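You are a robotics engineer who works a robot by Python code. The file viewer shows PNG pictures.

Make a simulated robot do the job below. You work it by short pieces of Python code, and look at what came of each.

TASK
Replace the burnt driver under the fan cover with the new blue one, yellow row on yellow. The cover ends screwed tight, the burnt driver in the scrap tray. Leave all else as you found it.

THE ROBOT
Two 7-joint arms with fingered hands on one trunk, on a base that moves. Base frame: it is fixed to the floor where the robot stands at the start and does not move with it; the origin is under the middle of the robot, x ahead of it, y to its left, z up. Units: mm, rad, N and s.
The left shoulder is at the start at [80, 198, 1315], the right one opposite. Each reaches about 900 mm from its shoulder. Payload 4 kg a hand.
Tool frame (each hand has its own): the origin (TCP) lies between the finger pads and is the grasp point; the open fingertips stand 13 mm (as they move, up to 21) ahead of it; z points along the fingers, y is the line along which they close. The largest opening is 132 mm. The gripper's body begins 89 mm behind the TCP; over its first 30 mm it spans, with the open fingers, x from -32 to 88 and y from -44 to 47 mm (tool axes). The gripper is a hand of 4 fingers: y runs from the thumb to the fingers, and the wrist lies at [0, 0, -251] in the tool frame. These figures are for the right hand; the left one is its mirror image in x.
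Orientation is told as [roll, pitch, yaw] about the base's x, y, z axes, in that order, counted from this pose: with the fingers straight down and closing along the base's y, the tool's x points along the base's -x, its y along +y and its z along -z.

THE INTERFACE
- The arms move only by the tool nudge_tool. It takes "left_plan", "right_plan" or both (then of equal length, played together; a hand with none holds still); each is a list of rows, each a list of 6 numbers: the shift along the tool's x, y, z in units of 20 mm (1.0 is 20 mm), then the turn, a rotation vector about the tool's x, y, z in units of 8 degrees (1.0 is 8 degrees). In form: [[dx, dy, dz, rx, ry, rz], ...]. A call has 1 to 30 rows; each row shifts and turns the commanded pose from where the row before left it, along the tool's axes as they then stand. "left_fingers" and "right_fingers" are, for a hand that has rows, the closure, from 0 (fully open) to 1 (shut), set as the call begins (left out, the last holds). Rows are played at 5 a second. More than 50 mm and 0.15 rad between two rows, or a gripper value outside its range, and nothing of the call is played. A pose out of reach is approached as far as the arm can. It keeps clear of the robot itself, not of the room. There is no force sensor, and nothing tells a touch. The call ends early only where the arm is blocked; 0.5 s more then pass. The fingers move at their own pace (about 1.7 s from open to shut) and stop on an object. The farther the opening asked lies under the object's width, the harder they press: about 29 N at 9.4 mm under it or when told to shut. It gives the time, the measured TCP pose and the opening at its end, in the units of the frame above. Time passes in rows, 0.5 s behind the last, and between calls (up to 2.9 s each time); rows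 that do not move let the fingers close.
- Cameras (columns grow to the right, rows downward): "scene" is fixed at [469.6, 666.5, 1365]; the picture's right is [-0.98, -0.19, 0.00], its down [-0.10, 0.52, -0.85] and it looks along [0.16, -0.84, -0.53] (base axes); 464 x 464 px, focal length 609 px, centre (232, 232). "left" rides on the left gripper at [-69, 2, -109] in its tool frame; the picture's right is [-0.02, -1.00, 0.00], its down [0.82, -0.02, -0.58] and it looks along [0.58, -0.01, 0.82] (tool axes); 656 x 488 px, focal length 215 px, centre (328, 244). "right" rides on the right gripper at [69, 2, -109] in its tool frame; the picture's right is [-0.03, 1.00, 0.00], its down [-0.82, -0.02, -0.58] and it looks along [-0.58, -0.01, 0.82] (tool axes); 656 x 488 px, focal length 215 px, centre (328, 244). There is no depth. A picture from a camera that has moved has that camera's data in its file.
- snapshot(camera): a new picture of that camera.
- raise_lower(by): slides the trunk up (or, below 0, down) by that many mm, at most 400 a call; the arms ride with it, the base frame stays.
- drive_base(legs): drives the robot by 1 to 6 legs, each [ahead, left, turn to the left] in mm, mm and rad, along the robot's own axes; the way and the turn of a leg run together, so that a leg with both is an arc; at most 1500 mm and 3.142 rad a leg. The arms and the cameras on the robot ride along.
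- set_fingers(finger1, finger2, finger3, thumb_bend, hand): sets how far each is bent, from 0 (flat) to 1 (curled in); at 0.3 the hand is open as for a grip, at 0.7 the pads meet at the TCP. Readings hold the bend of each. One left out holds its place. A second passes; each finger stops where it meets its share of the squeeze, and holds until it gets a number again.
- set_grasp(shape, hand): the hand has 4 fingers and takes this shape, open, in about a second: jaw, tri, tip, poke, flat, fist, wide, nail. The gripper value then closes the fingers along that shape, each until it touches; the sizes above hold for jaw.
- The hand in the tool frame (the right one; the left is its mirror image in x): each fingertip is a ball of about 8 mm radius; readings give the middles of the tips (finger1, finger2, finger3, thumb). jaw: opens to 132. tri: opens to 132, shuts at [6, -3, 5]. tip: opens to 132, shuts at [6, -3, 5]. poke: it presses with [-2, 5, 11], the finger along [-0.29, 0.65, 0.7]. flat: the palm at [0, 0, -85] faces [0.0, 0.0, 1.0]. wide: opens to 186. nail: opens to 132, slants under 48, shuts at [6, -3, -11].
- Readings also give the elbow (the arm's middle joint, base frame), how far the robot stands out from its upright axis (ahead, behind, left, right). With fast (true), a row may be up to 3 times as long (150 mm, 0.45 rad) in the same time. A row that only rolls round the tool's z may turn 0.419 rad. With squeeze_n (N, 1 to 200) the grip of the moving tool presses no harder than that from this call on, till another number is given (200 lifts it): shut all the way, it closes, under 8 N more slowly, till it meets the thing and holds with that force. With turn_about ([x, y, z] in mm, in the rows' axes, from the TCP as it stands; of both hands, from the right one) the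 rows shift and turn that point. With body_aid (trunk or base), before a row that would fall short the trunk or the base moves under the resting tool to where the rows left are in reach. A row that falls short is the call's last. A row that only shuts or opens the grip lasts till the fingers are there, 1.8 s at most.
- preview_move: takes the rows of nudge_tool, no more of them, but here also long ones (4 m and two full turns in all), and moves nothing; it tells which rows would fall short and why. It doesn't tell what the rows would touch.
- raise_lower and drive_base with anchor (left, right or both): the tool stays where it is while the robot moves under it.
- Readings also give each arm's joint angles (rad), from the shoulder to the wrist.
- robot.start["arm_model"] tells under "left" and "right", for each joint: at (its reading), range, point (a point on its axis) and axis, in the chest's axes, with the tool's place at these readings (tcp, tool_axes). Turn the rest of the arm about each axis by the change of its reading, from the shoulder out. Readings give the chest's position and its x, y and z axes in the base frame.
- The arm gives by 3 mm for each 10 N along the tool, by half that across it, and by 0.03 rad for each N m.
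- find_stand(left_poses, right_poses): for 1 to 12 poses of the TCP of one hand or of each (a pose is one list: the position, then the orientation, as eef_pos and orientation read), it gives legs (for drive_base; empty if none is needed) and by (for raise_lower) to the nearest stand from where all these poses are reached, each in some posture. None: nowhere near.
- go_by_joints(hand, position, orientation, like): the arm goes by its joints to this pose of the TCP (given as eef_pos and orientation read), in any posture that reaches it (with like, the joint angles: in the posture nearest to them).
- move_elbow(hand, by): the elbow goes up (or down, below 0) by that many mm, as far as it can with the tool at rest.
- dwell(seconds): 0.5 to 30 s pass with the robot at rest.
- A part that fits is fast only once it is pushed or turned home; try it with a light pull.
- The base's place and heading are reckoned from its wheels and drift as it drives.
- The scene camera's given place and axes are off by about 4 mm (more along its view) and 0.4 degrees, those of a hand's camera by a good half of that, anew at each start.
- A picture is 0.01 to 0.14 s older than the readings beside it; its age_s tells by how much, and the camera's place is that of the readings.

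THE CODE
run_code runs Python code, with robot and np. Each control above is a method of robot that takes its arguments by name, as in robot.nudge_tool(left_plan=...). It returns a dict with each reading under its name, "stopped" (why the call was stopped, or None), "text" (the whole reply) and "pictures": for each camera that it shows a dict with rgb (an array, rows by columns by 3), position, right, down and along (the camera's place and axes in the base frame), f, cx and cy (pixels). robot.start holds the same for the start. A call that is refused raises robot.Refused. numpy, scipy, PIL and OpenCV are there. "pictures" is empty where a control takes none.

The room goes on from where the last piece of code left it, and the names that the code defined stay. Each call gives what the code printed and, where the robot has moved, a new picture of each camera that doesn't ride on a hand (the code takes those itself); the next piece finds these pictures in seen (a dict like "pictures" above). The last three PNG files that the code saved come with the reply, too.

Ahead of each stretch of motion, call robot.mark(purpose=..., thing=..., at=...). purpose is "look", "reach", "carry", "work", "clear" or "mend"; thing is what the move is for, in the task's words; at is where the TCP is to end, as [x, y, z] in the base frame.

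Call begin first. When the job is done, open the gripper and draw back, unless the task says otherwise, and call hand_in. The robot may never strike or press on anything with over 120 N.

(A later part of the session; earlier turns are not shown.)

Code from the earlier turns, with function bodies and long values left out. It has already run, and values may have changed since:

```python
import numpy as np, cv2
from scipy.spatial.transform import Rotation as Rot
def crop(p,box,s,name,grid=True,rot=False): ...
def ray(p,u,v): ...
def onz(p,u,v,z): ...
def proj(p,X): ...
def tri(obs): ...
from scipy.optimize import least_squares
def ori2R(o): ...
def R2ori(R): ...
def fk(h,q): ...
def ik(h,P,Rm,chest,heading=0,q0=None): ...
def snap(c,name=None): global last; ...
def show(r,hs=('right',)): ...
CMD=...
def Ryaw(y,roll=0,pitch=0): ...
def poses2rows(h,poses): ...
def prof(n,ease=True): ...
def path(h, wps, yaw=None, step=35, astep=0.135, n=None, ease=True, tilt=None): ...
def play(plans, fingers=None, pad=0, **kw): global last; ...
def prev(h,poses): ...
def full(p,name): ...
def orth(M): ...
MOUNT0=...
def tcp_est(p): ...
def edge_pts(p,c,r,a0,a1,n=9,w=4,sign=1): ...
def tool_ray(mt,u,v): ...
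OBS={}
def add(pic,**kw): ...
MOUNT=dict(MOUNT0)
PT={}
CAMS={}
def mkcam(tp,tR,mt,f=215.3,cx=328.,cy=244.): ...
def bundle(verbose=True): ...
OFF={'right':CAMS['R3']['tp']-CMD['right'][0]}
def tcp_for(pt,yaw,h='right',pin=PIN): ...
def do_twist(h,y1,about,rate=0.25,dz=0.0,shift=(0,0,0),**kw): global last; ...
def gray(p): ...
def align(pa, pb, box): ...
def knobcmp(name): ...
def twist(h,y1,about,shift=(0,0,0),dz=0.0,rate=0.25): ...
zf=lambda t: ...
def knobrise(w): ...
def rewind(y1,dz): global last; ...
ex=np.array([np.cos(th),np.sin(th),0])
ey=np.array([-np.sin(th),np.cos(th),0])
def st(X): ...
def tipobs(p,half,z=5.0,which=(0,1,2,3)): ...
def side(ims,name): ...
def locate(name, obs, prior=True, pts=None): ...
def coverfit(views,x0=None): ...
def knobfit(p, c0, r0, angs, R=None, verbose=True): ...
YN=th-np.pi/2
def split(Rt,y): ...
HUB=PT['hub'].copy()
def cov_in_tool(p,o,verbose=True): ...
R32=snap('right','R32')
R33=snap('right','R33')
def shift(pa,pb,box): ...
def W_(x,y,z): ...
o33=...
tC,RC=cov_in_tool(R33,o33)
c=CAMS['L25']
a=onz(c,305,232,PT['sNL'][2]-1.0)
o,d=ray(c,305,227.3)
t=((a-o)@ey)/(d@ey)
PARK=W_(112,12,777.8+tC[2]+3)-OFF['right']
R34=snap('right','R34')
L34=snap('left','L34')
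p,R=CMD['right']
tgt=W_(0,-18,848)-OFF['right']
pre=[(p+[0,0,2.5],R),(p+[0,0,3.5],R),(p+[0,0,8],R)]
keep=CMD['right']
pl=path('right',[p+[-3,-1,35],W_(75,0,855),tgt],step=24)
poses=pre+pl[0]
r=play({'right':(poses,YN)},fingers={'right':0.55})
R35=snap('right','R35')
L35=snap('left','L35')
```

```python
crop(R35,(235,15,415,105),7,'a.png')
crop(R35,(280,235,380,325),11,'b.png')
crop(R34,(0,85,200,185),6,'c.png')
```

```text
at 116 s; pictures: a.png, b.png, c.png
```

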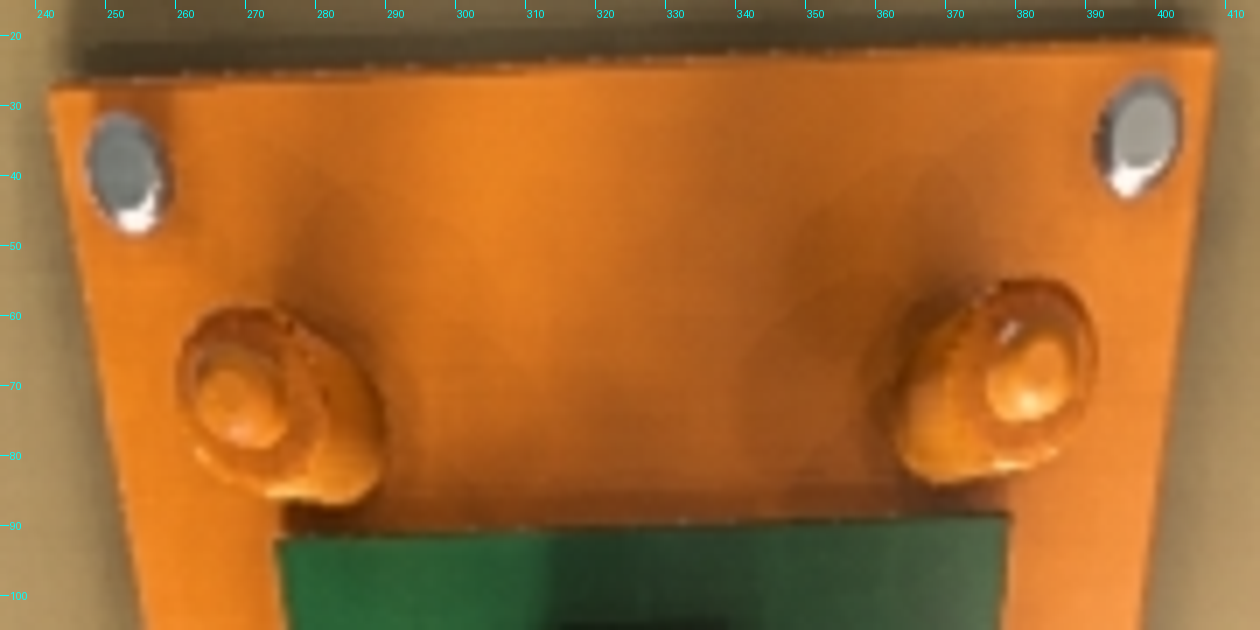

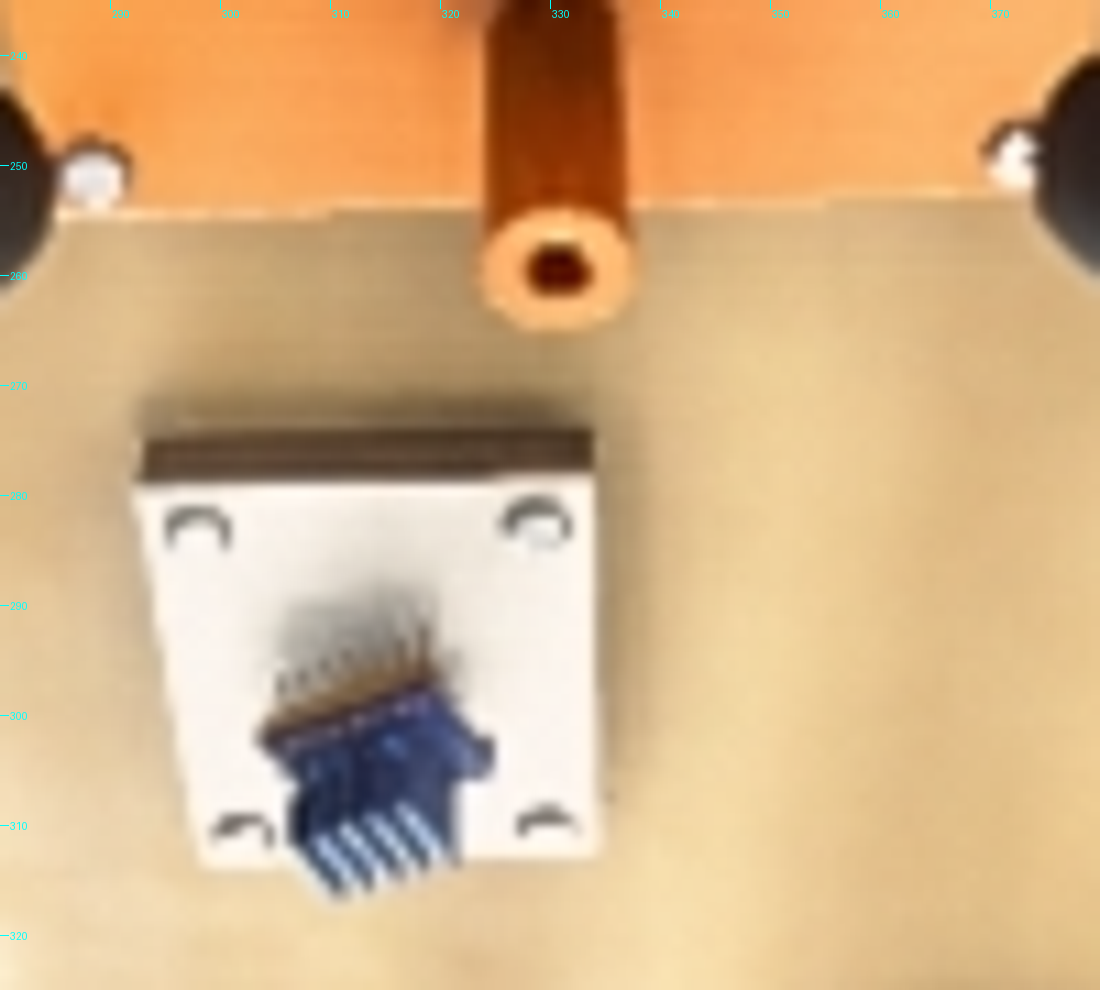

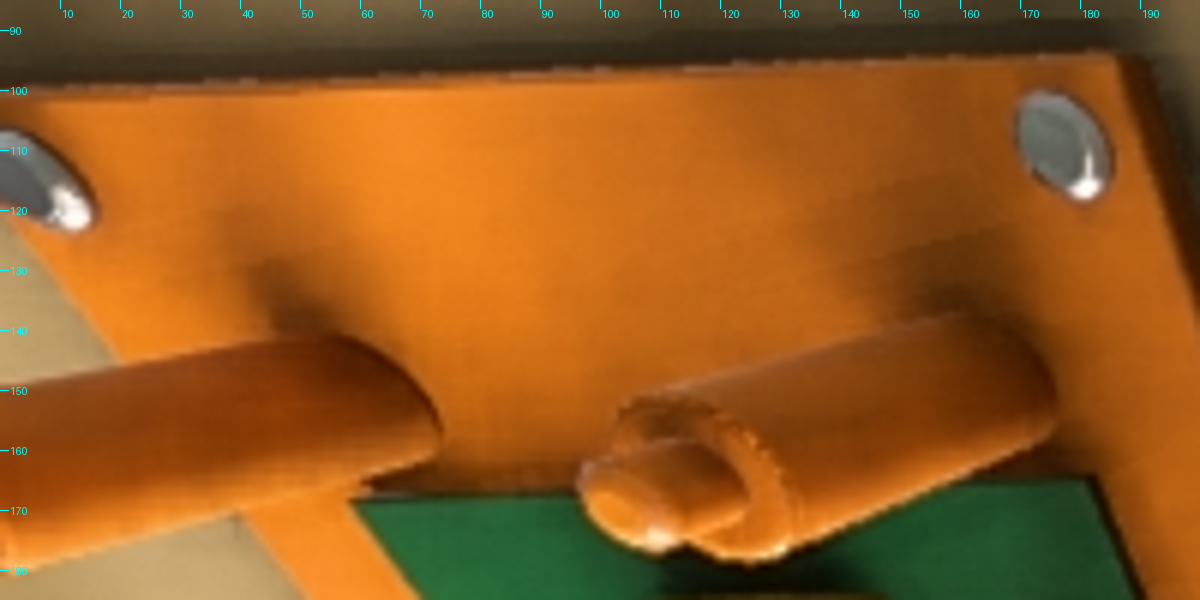

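```python
add('R35',bNL=(253.3,39.7),bFL=(397.5,34.5),bNR=(288.3,250.8),bFR=(372.6,249),sNL=(298,283.8),sFL=(328.7,282.8),sNR=(301.8,311.3),sFR=(329.5,310.3),
  gNL=(274.3,92.3),gFL=(378.8,88.7),gFR=(366.8,229.7),cX=(368,122.7),cY=(364.5,174),cZ=(361.4,214.3),Y5l=(337.7,175),Y5r=(338,190),Y3l=(328.7,175),Y3r=(329,190),
  X1l=(316,116.7),X1r=(317.2,137.7),X5l=(337.5,116),X5r=(338,137),XpFL=(343.7,109.7),XpFR=(343,137.3),YpFL=(343.7,166.3),YpFR=(342.8,187.5),potY=(316.6,174.5),potX=(312.9,120.5))
add('L35',bFL=(195.3,106.5),cX=(131.5,88),cY=(91.3,89.5),cZ=(51,91.2),X1l=(91.5,24.7),X1r=(75,25.6),X5l=(104,50.6),X5r=(88,51.3),Y5l=(56.3,52.8),Y5r=(41.5,53.5),Y3l=(49,40.3),Y3r=(33.5,41.2),
  XpFL=(123,60.7),XpFR=(104.5,61),YpFL=(79,62.3),YpFR=(59.5,62.7),potX=(98.7,24.3),potY=(51.5,26.7),gFR=(43.5,102.3))
add('R34',bFL=(177.2,109),bNL=(4.5,115),gNL=(59,168),gFL=(181.7,164.7),cX=(175,201),X1l=(81.5,208.3),X1r=(95,226.7),X5l=(107.3,207.3),X5r=(120,227),XpFL=(130.5,194),XpFR=(145,219.3),bFR=(251.5,313))
bundle(False)
HUB=np.mean([PT[k] for k in ['bNL','bFL','bNR','bFR']],0); print('centre',HUB,'hub',st(PT['hub']))
d=PT['bNL']+PT['bFL']-PT['bNR']-PT['bFR']; print('yaw',np.arctan2(-d[0],d[1]))
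for k in PT: print(k,st(PT[k]).round(2),{p:round(float(np.linalg.norm(proj(CAMS[p],PT[k])-uv)),1) for p,uv in OBS[k].items()})
c35=CAMS['R35']; print(c35['tp']-CMD['right'][0],R2ori(c35['tR']))
print('post',st(onz(c35,330.7,259.4,818.6)))
print({c:(MOUNT[c][0],Rot.from_matrix(MOUNT[c][1]@MOUNT0[c][1].T).as_rotvec()) for c in MOUNT})
```

```text
centre [746.963  -6.091 786.759] hub [ -0.052   0.237 832.144]
yaw 0.1206443018166062
knob [  0.05 -63.91 836.15] {'L1': 0.7, 'R1': 0.5, 'R3': 0.1, 'S0': 0.5, 'R5': 0.4}
hub [ -0.05   0.24 832.14] {'L1': 0.3, 'R1': 0.1, 'R3': 0.6, 'S0': 0.2, 'R5': 0.3}
bNR [-41.96 -76.95 786.67] {'L1': 0.5, 'R1': 0.1, 'R3': 0.1, 'S0': 0.1, 'L21': 0.4, 'R29': 0.1, 'R35': 0.0}
bFR [ 41.9  -77.07 786.93] {'L1': 0.2, 'R1': 0.2, 'R3': 0.2, 'R5': 0.0, 'L21': 0.3, 'R29': 0.2, 'R35': 0.2, 'R34': 0.1}
bNL [-41.97  77.   786.75] {'L1': 0.1, 'R1': 0.2, 'S0': 0.3, 'L21': 0.2, 'R29': 0.1, 'R35': 0.4, 'R34': 0.0}
bFL [ 42.02  77.02 786.69] {'L1': 0.3, 'S0': 0.3, 'L21': 0.0, 'R29': 0.1, 'L29': 0.2, 'R35': 0.1, 'L35': 0.6, 'R34': 0.2}
sNL [ -36.97 -120.95  788.61] {'L1': 0.3, 'R1': 0.1, 'R3': 0.1, 'S0': 0.0, 'L21': 0.2, 'R21': 0.1, 'R29': 0.1, 'R35': 0.3}
sNR [ -37.08 -168.71  788.38] {'L1': 0.3, 'R1': 0.2, 'R3': 0.0, 'S0': 0.2, 'L21': 0.1, 'R21': 0.2, 'R35': 0.3}
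sFR [  -3.02 -168.85  788.46] {'L1': 0.2, 'R1': 0.2, 'R3': 0.1, 'S0': 0.3, 'L21': 0.2, 'R21': 0.1, 'R29': 0.3, 'R35': 0.3}
s1n [-21.79 -41.93 821.76] {'L1': 0.3, 'R1': 0.5, 'R3': 0.3, 'S0': 0.3, 'R5': 0.4}
s1f [ 21.67 -42.19 821.82] {'L1': 0.1, 'R1': 0.4, 'R3': 0.0, 'S0': 0.1, 'R5': 0.1}
s3n [-21.97 -29.93 821.79] {'L1': 0.3, 'R1': 0.7, 'R3': 0.1, 'R5': 0.2}
s3f [ 21.77 -29.92 821.66] {'L1': 0.1, 'R1': 0.1, 'R3': 0.1}
t1n [-21.91  44.13 821.6 ] {'L1': 0.0, 'R3': 0.1, 'S0': 0.1}
t1f [ 21.83  44.12 821.85] {'L1': 0.3, 'R3': 0.1, 'S0': 0.2}
t3n [-21.91  32.07 821.84] {'L1': 0.2, 'R3': 0.0, 'S0': 0.3}
t3f [ 21.96  32.09 821.71] {'L1': 0.4, 'R3': 0.2, 'S0': 0.4}
pinN [-28.26  60.11 822.14] {'L1': 0.1, 'R3': 0.1}
sFL [  -3.12 -120.92  788.64] {'R1': 0.2, 'R3': 0.2, 'S0': 0.2, 'R5': 0.4, 'R21': 0.1, 'R29': 0.1, 'R35': 0.3}
gNL [-33.66  51.82 787.47] {'R35': 0.1, 'R34': 0.1}
gFL [ 33.87  51.71 787.33] {'R35': 0.2, 'R34': 0.2}
gFR [ 34.05 -53.65 788.39] {'R35': 0.1, 'L35': 0.1}
cX [ 27.02  33.89 795.23] {'R35': 0.4, 'L35': 0.1, 'R34': 0.4}
cY [ 27.06  -0.25 794.87] {'R35': 0.2, 'L35': 0.2}
cZ [ 26.92 -34.16 794.95] {'R35': 0.0, 'L35': 0.0}
Y5l [  6.32   5.02 812.4 ] {'R35': 0.1, 'L35': 0.1}
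Y5r [  6.42  -5.34 812.79] {'R35': 0.0, 'L35': 0.0}
Y3l [  0.1    5.45 813.08] {'R35': 0.2, 'L35': 0.1}
Y3r [  0.18  -4.86 813.62] {'R35': 0.1, 'L35': 0.0}
X1l [ -6.38  39.19 812.61] {'R35': 0.4, 'L35': 0.2, 'R34': 0.3}
X1r [ -6.35  28.52 813.02] {'R35': 0.4, 'L35': 0.3, 'R34': 0.7}
X5l [  6.33  39.29 812.54] {'R35': 0.3, 'L35': 0.2, 'R34': 0.2}
X5r [  6.45  28.35 813.03] {'R35': 0.0, 'L35': 0.1, 'R34': 0.1}
XpFL [ 10.72  41.56 801.63] {'R35': 0.6, 'L35': 0.3, 'R34': 0.4}
XpFR [ 10.37  26.49 801.21] {'R35': 0.4, 'L35': 1.0, 'R34': 0.5}
YpFL [ 10.77   7.78 801.8 ] {'R35': 0.3, 'L35': 0.3}
YpFR [ 10.37  -8.06 800.79] {'R35': 0.3, 'L35': 0.3}
potY [ -8.55   2.76 802.61] {'R35': 0.1, 'L35': 0.1}
potX [ -8.72  36.56 802.46] {'R35': 0.3, 'L35': 0.2}
[-1.619 -1.291  1.284] [ 0.003  0.002 -1.451]
post [  0.076 -63.12  818.6  ]
{'right': (array([  69.159,    1.625, -110.192]), array([-0.001,  0.002,  0.001])), 'left': (array([ -66.672,    4.215, -106.632]), array([ 0.   , -0.   ,  0.001]))}
at 116 s; pictures: none, as the robot has not moved
```

```python
OFF['right']=c35['tp']-CMD['right'][0]
PIN=np.array([18.,2.3,5.5])
tgt=tcp_for(W_(0,0,809.8),YN,'right',PIN); print(tgt)
robot.mark(purpose='reach',thing='burnt driver',at=[float(x) for x in tgt])
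pl=path('right',[tgt],step=10)
r=play({'right':pl},fingers={'right':0.74},squeeze_n=200); show(r)
R36=snap('right','R36'); crop(R36,(260,110,400,290),7,'a.png')
L36=snap('left','L36'); crop(L36,(0,0,145,125),9,'b.png')
```

```text
[748.471 -22.946 814.016]
right rows 5 cmd [748.471 -22.946 814.016] yaw -1.45 err [-1.771 -1.254  2.584] [-0.001 -0.    -0.001] width 33.0
stopped None clock 117.5
  right eef_pos [746.7, -24.2, 816.6]
  right orientation [0.0, -0.001, -1.451]
  right grip_width 33.0
  right shape tri
  right bend [0.6, 0.6, 0.6, 0.6]
  right fingertips [[18.6, 25.2, 4.8], [-18.7, 25.7, 5.3], [-17.6, -25.0, 5.8], [18.9, -24.8, 4.7]]
  right joint angles [-0.396, 0.206, -0.012, 1.719, 2.187, 2.459, 2.463]
  chest [296.9, 20.1, 1322.9]
at 117 s; pictures: scene, a.png, b.png
```

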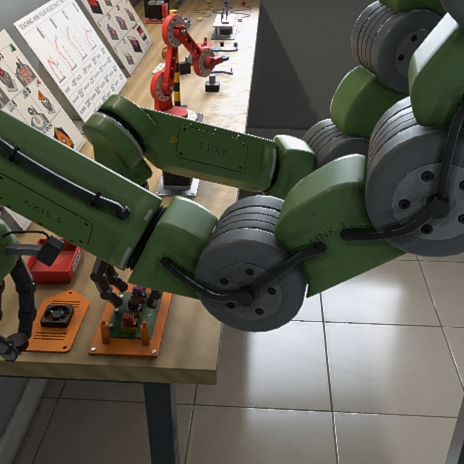

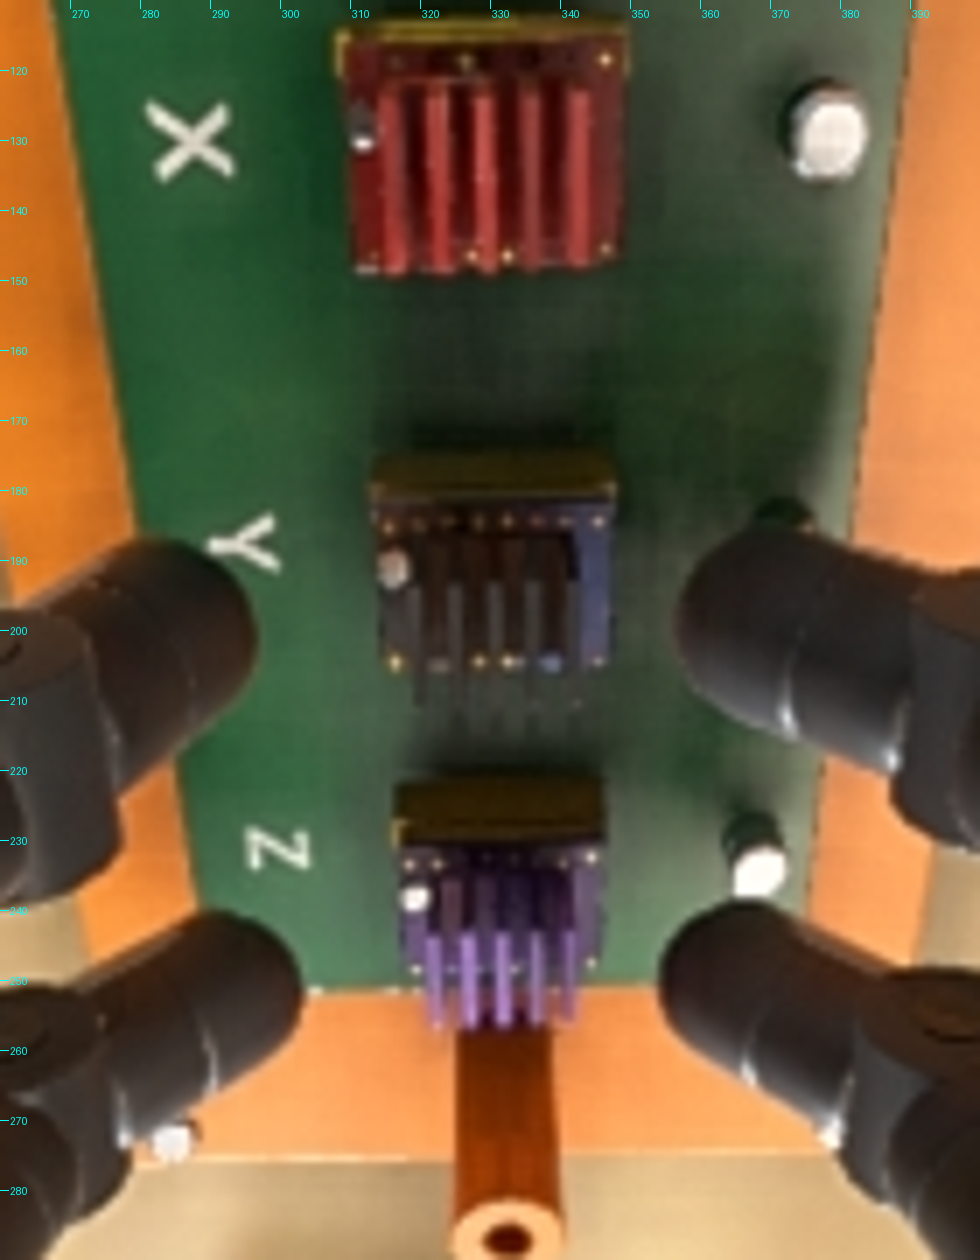

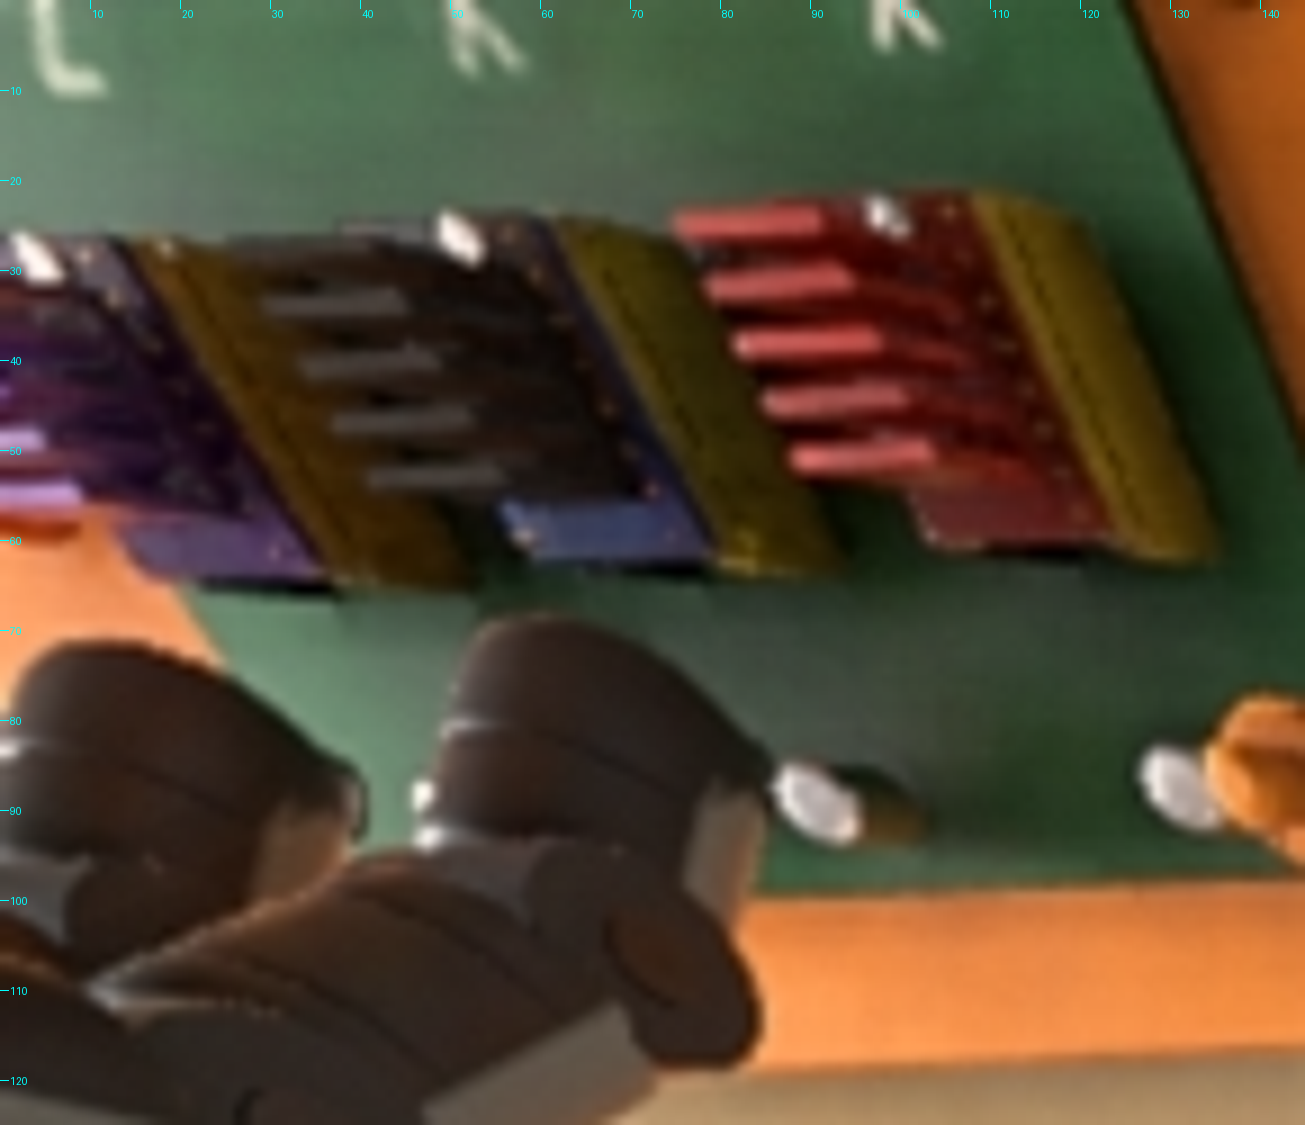

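```python
c36=locate('R36',dict(cX=(378.4,129),cZ=(368.4,234.6),potY=(316.1,191.1),bNR=(284.5,272.7),X1l=(315.3,122.8),X5l=(342.5,122.5),X1r=(316.7,148.8),X5r=(342.3,148.3),gFR=(375.5,251)))
print('sink top in tool',c36['tR'].T@(W_(0,0,812.8)-c36['tp']), 'off',c36['tp']-CMD['right'][0])
robot.mark(purpose='work',thing='burnt driver',at=[float(x) for x in CMD['right'][0]+[0,0,25]])
last=robot.set_fingers(finger1=0.7,thumb_bend=0.692,hand='right'); show(last); print(last['chest axes'])
R37=snap('right','R37'); crop(R37,(260,110,400,290),7,'a.png')
L37=snap('left','L37'); crop(L37,(0,0,145,125),9,'b.png')
```

```text
R36 tp [747.08  -24.341 815.805] ori [-0.     0.002 -1.453] d [ 0.434  0.157 -1.131  1.207  0.977 -2.15 ] res [ 0.6 -0.1  0.3  0.1  0.1  0.  -0.1  0.1 -0.2  0.8  0.1 -0.1 -0.2 -0.3
  0.4 -0.2 -1.1 -0.5]
sink top in tool [18.133  2.024  3.035] off [-1.392 -1.395  1.789]
stopped None clock 118.8
  right eef_pos [745.8, -24.0, 814.9]
  right orientation [0.002, -0.001, -1.451]
  right grip_width 10.1
  right shape fingers
  right bend [0.65, 0.6, 0.6, 0.68]
  right fingertips [[18.8, 13.7, 8.1], [-18.7, 25.7, 5.3], [-17.6, -25.0, 5.8], [17.7, -10.0, 4.6]]
  right joint angles [-0.394, 0.204, -0.012, 1.719, 2.192, 2.452, 2.468]
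  chest [297.2, 20.3, 1322.9]
[[1.0, -0.0011, -0.0026], [0.0011, 1.0, -0.0005], [0.0026, 0.0005, 1.0]]
at 119 s; pictures: scene, a.png, b.png
```

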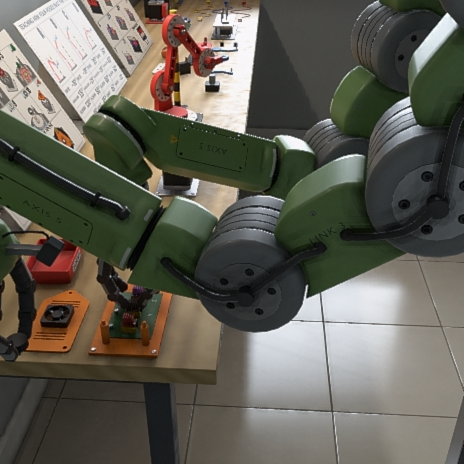

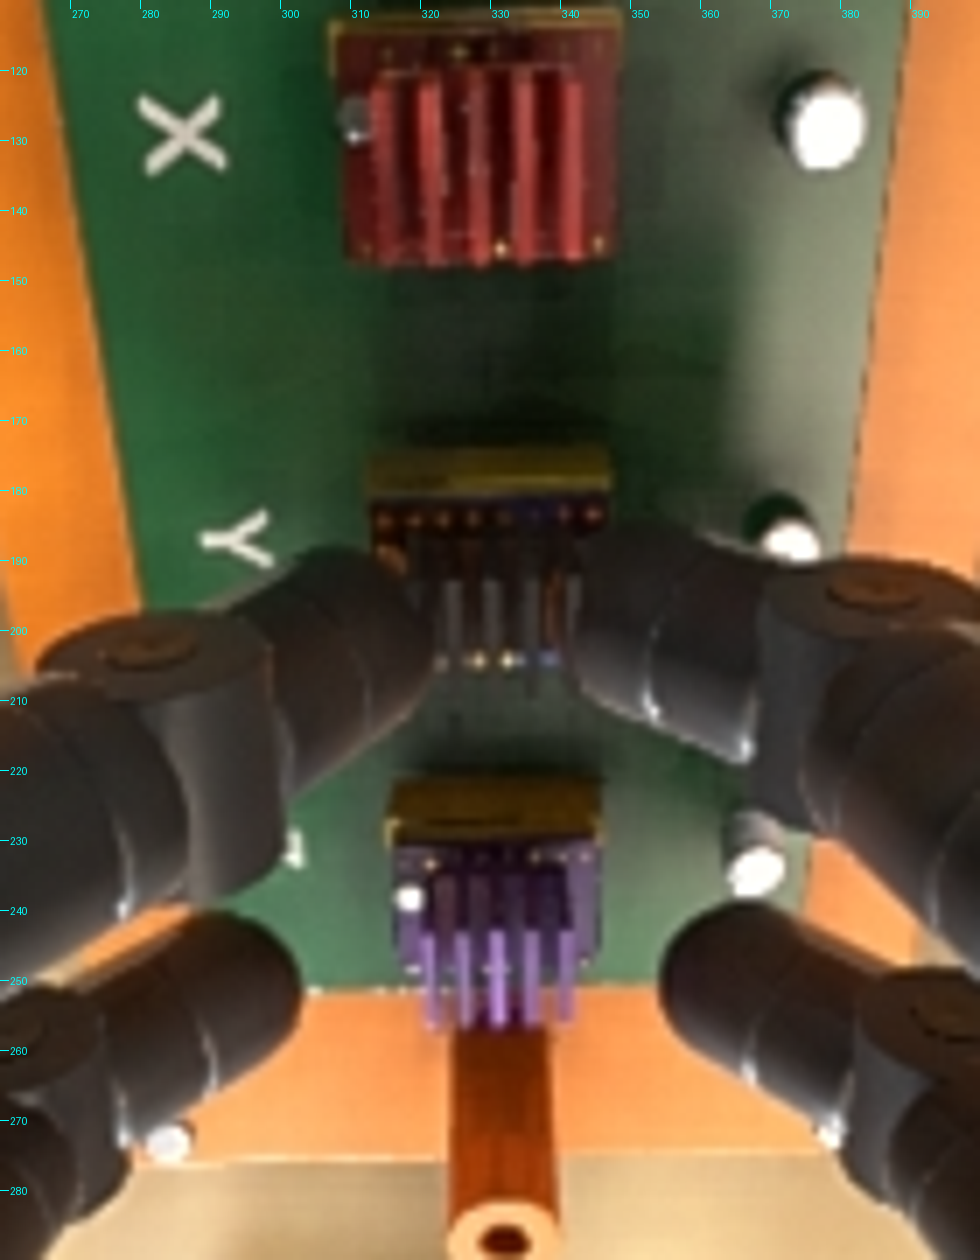

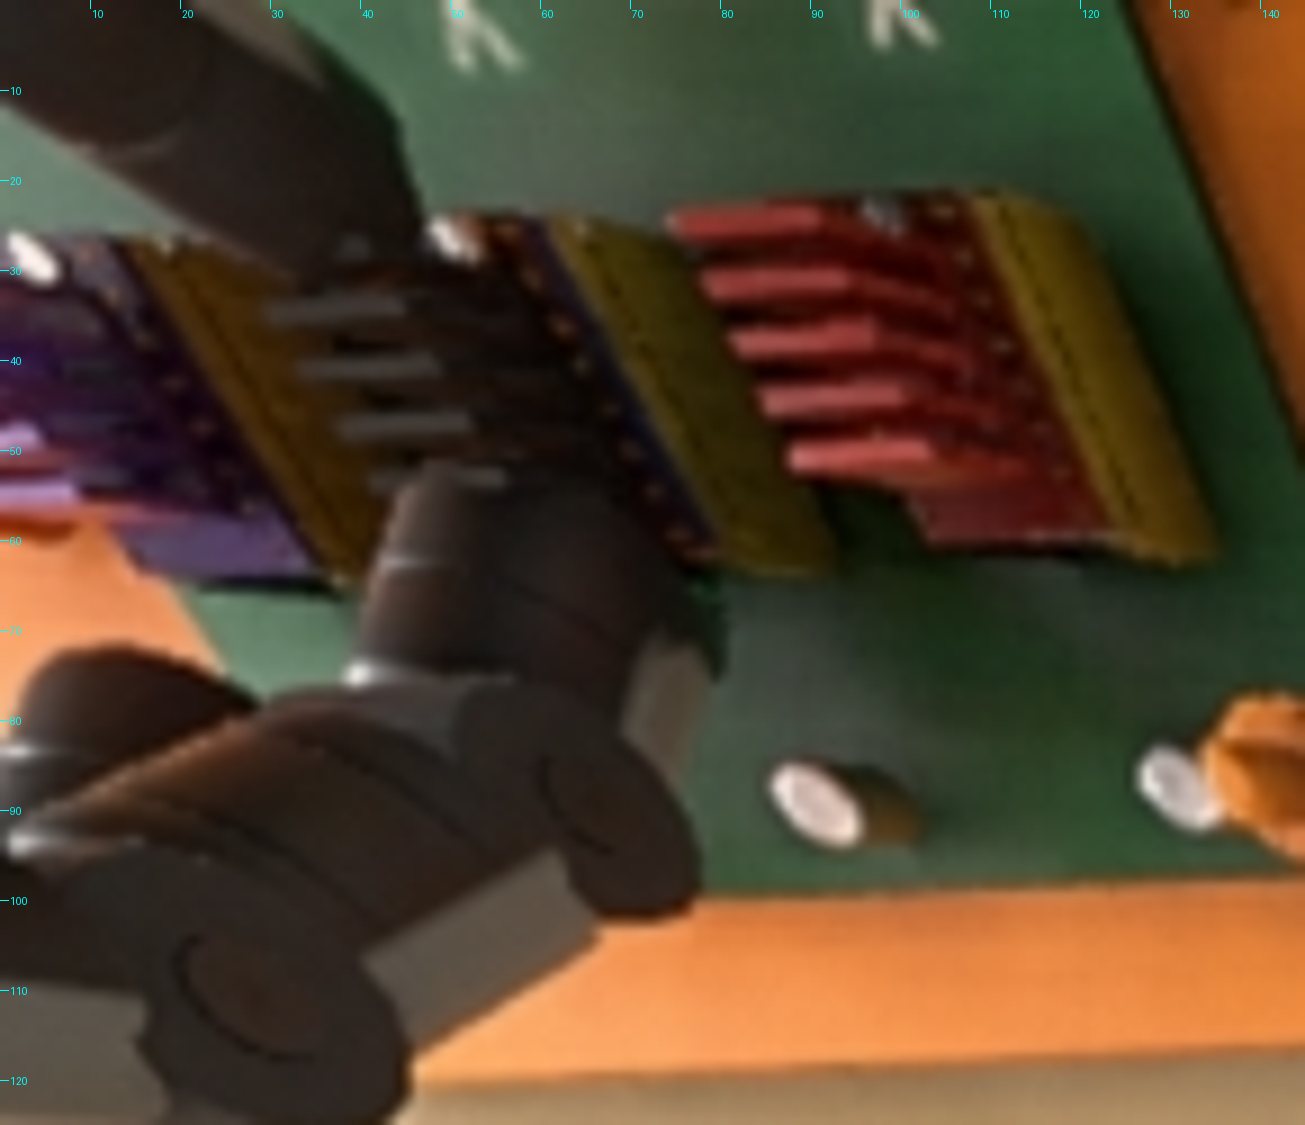

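```python
p,R=CMD['right']; YSEAT=[p.copy(),R.copy()]
r=play({'right':([(p+[0,0,z],R) for z in (2,4.5,7.5,11,15,20,26)],YN)}); show(r)
R38=snap('right','R38'); crop(R38,(260,110,400,290),7,'a.png')
L38=snap('left','L38'); crop(L38,(0,0,145,125),9,'b.png')
```

```text
right rows 7 cmd [748.471 -22.946 840.016] yaw -1.45 err [-0.971 -0.854  1.784] [ 0.001 -0.002 -0.001] width 0.0
stopped None clock 120.6
  right eef_pos [747.5, -23.8, 841.8]
  right orientation [0.002, 0.001, -1.451]
  right grip_width 0.0
  right shape fingers
  right bend [0.72, 0.6, 0.6, 0.68]
  right fingertips [[17.9, 4.6, 3.7], [-18.7, 25.7, 5.3], [-17.6, -25.0, 5.8], [17.7, -10.0, 4.6]]
  right joint angles [-0.396, 0.197, 0.049, 1.74, 2.063, 2.618, 2.339]
  chest [296.8, 20.1, 1322.9]
at 121 s; pictures: scene, a.png, b.png
```

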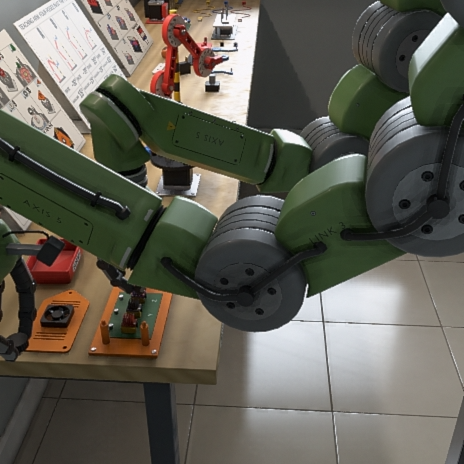

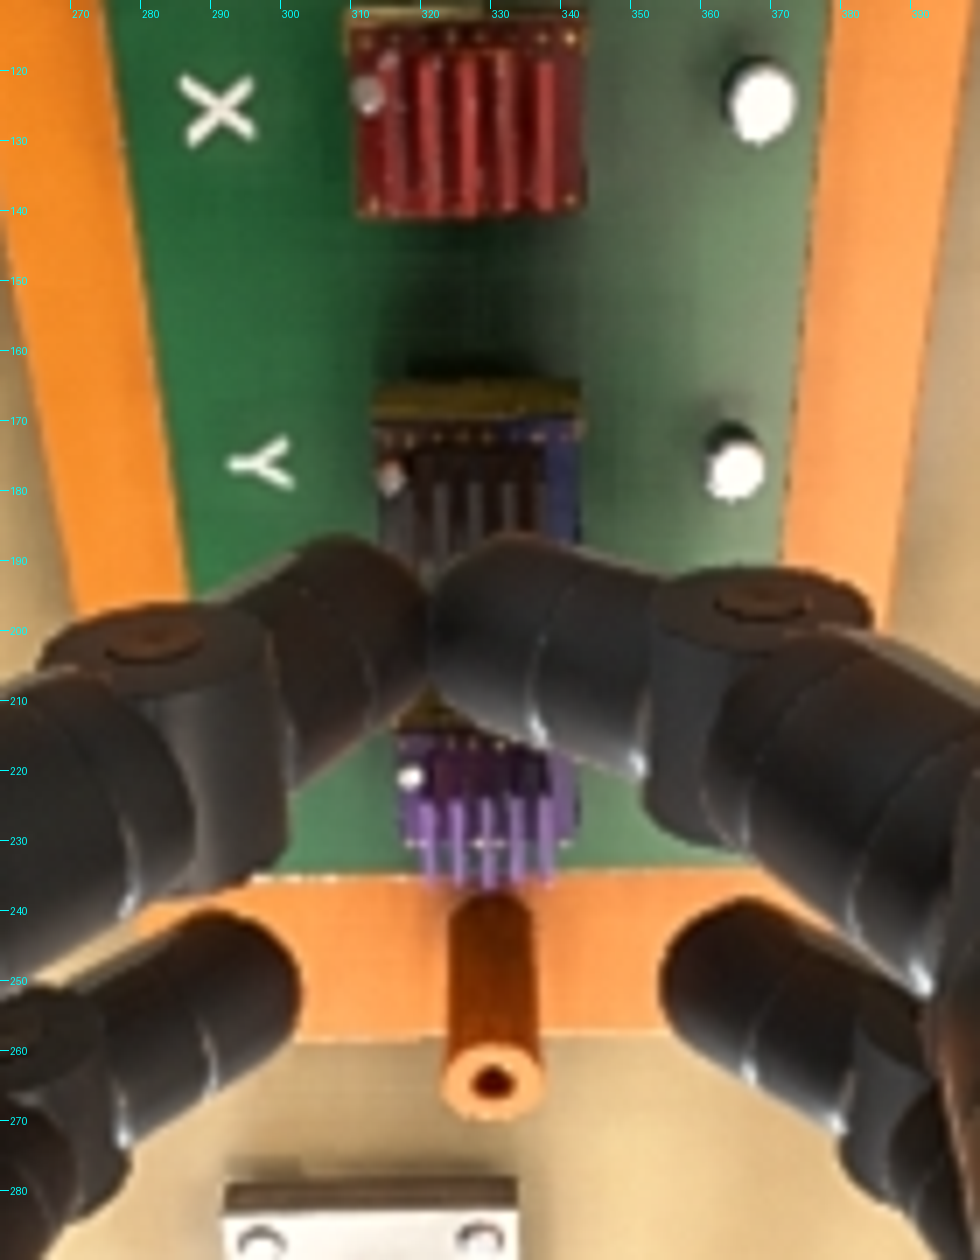

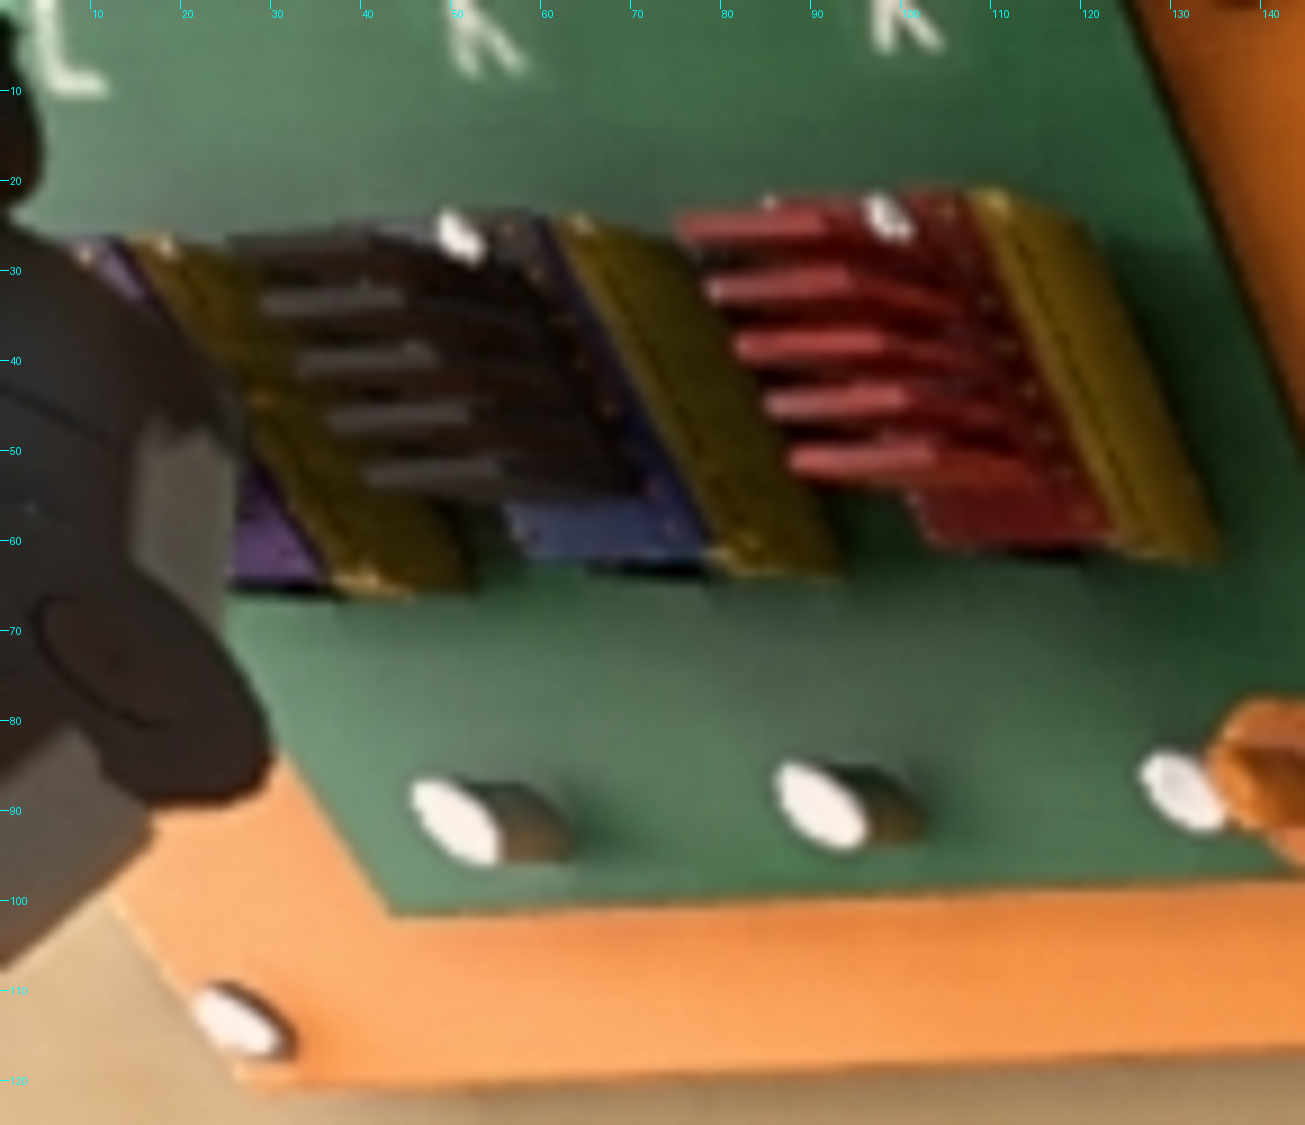

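```python
OFF['right']=np.array([-1.4,-1.3,1.7])
tl=[-0.09,0,0]; Rt=Ryaw(YN)@Rot.from_rotvec(tl).as_matrix()
PIN=np.array([18.,3.2,6.3])
tgt=W_(0,0,808.0)-Rt@PIN-OFF['right']; print(tgt,YSEAT[0])
robot.mark(purpose='mend',thing='burnt driver',at=[float(x) for x in tgt])
last=robot.set_fingers(finger1=0.6,thumb_bend=0.635,hand='right'); print(last['right_fingertips'])
r=play({'right':path('right',[tgt],step=9,tilt=tl)})
R39=snap('right','R39')
last=robot.set_fingers(finger1=0.74,thumb_bend=0.705,hand='right'); show(last); print(last['chest axes'],np.array(last['right_eef_pos'])-CMD['right'][0])
R40=snap('right','R40'); side([crop(R39,(280,110,390,250),6,'a.png'),crop(R40,(280,110,390,250),6,'a.png')],'a.png')
L40=snap('left','L40'); crop(L40,(0,0,145,125),9,'b.png')
```

```text
[746.809 -23.112 812.287] [748.471 -22.946 814.016]
[[18.3, 22.6, 5.1], [-18.7, 25.7, 5.3], [-17.6, -25.0, 5.8], [17.9, -19.5, 4.7]]
right rows 5 cmd [746.809 -23.112 812.287] yaw -1.45 err [-1.409 -1.588  1.513] [ 0.003  0.001 -0.003] width 28.2
stopped None clock 124.2
  right eef_pos [743.9, -24.3, 814.7]
  right orientation [0.086, 0.003, -1.45]
  right grip_width 9.6
  right shape fingers
  right bend [0.65, 0.6, 0.6, 0.7]
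  right fingertips [[17.5, 17.2, 5.0], [-18.7, 25.7, 5.3], [-17.6, -25.0, 5.8], [18.5, -7.8, 4.9]]
  right joint angles [-0.41, 0.143, -0.023, 1.801, 2.265, 2.32, 2.569]
  chest [295.2, 18.9, 1322.8]
[[1.0, -0.0012, -0.0017], [0.0012, 1.0, -0.0003], [0.0017, 0.0003, 1.0]] [-2.909 -1.188  2.413]
at 124 s; pictures: scene, a.png, b.png
```

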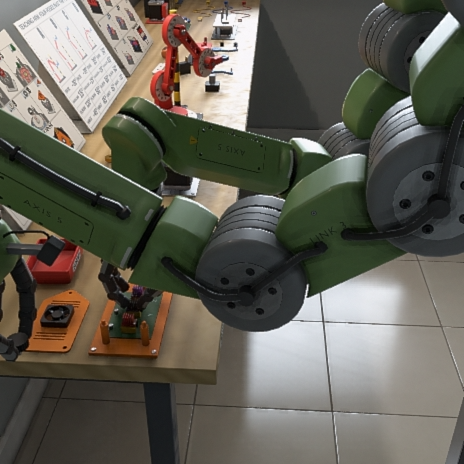

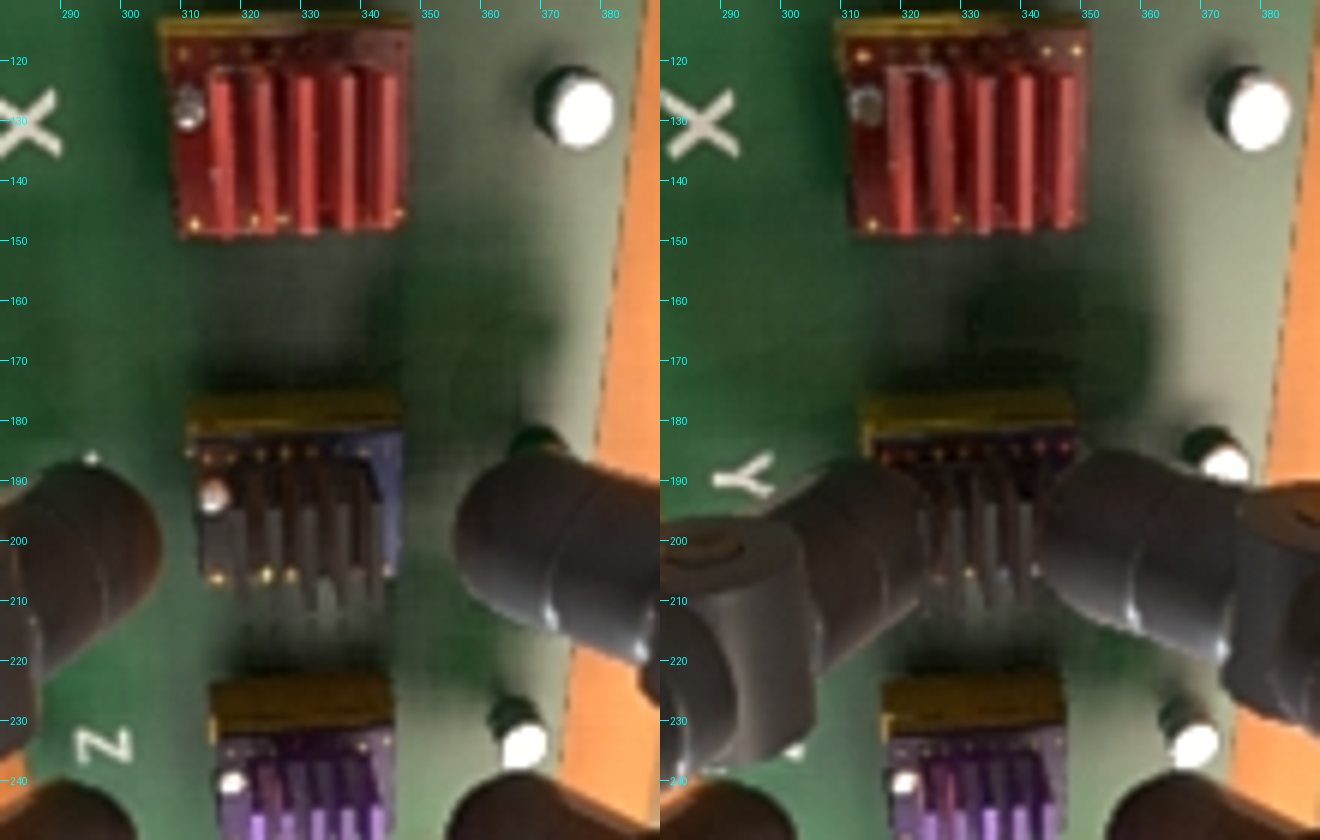

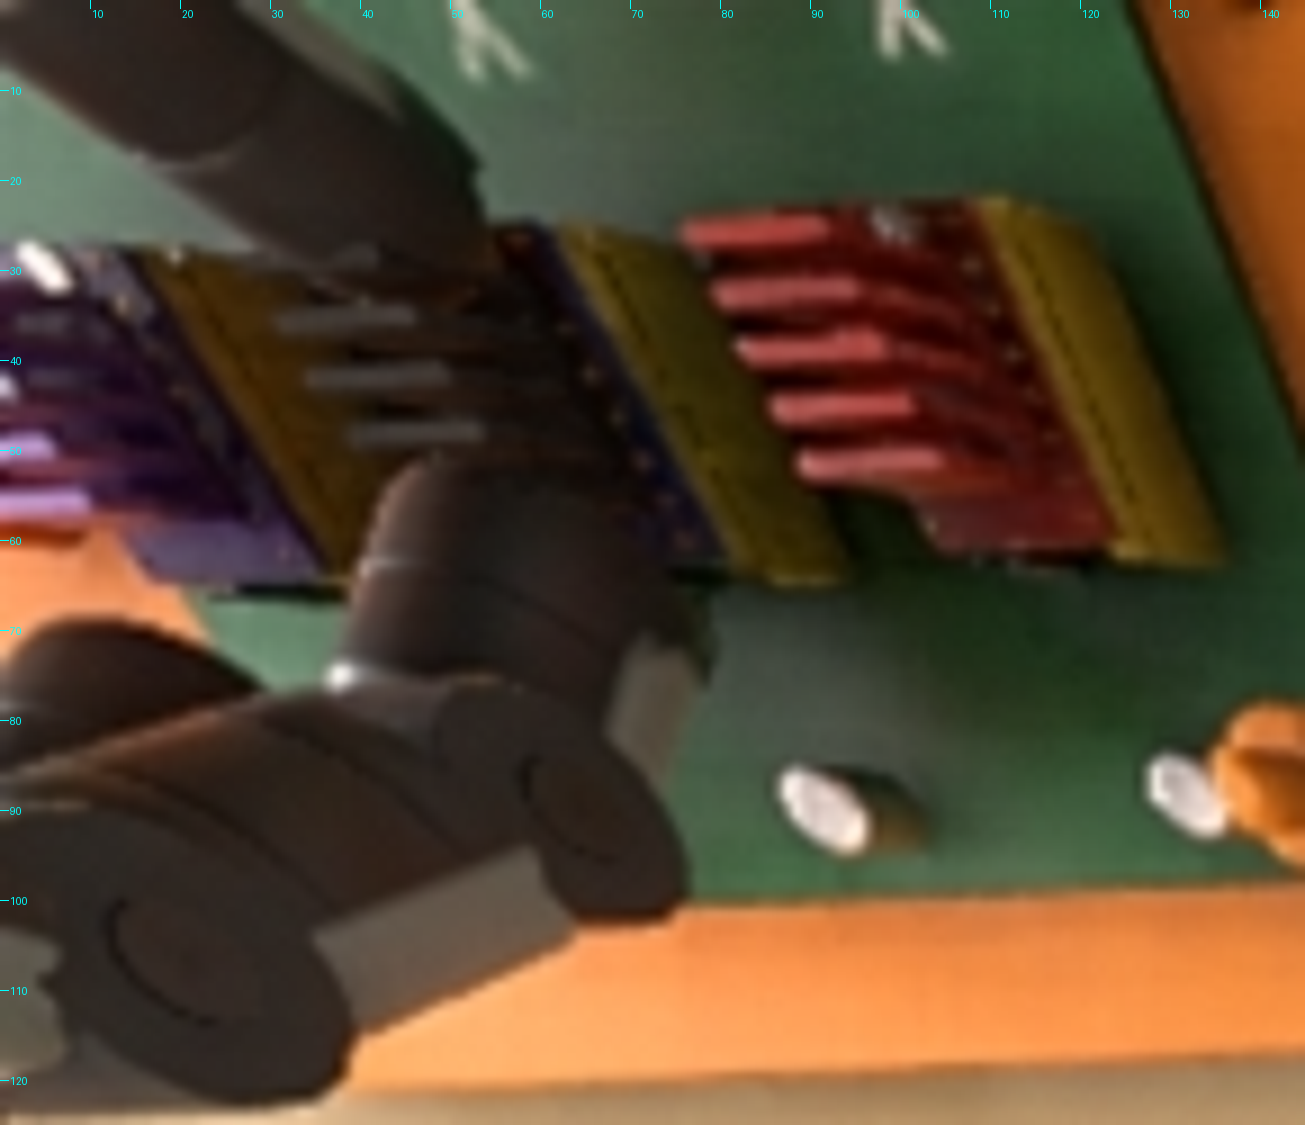

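```python
p,R=CMD['right']; P0=p.copy()
robot.mark(purpose='work',thing='burnt driver',at=[float(x) for x in p+[0,0,25]])
r=play({'right':([(p+[-0.8,0,3],R),(p+[-1.2,0,6],R)],YN)}); show(r); print(r['chest axes'])
R41=snap('right','R41'); side([crop(R40,(280,110,390,250),6,'a.png'),crop(R41,(280,110,390,250),6,'a.png')],'a.png')
L41=snap('left','L41'); crop(L41,(0,0,145,125),9,'b.png')
def rel(pa,pb,box,plane_z,ca):
    # hand displacement between two pictures from the flow of a planar patch
    W=align(pa,pb,box); us=np.array([[u,v] for u in np.linspace(box[0],box[2],4) for v in np.linspace(box[1],box[3],4)])
    vs=cv2.perspectiveTransform(us[None],W)[0]; X=[onz(ca,u,v,plane_z) for u,v in us]
    def f(x):
        c=dict(ca); c['position']=ca['position']+x; return np.concatenate([proj(c,Xi)-v for Xi,v in zip(X,vs)])
    return least_squares(f,np.zeros(3)).x
c40=mkcam(*tcp_est(R40),MOUNT['right'])
print('hand moved',rel(R40,R41,(262,40,400,105),787,c40))
```

```text
right rows 2 cmd [745.609 -23.112 818.287] yaw -1.45 err [-1.809 -1.388 -0.887] [-0.     0.004 -0.   ] width 9.8
stopped None clock 124.8
  right eef_pos [743.8, -24.5, 817.4]
  right orientation [0.086, 0.0, -1.45]
  right grip_width 9.8
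  right shape fingers
  right bend [0.64, 0.6, 0.6, 0.7]
  right fingertips [[19.3, 17.1, 5.7], [-18.7, 25.7, 5.3], [-17.6, -25.0, 5.8], [18.5, -7.8, 4.9]]
  right joint angles [-0.414, 0.136, -0.014, 1.81, 2.244, 2.342, 2.557]
  chest [297.2, 19.0, 1323.6]
[[1.0, -0.0011, -0.0034], [0.0011, 1.0, -0.0003], [0.0034, 0.0003, 1.0]]
hand moved [-0.494 -0.23   2.545]
at 125 s; pictures: scene, a.png, b.png
```

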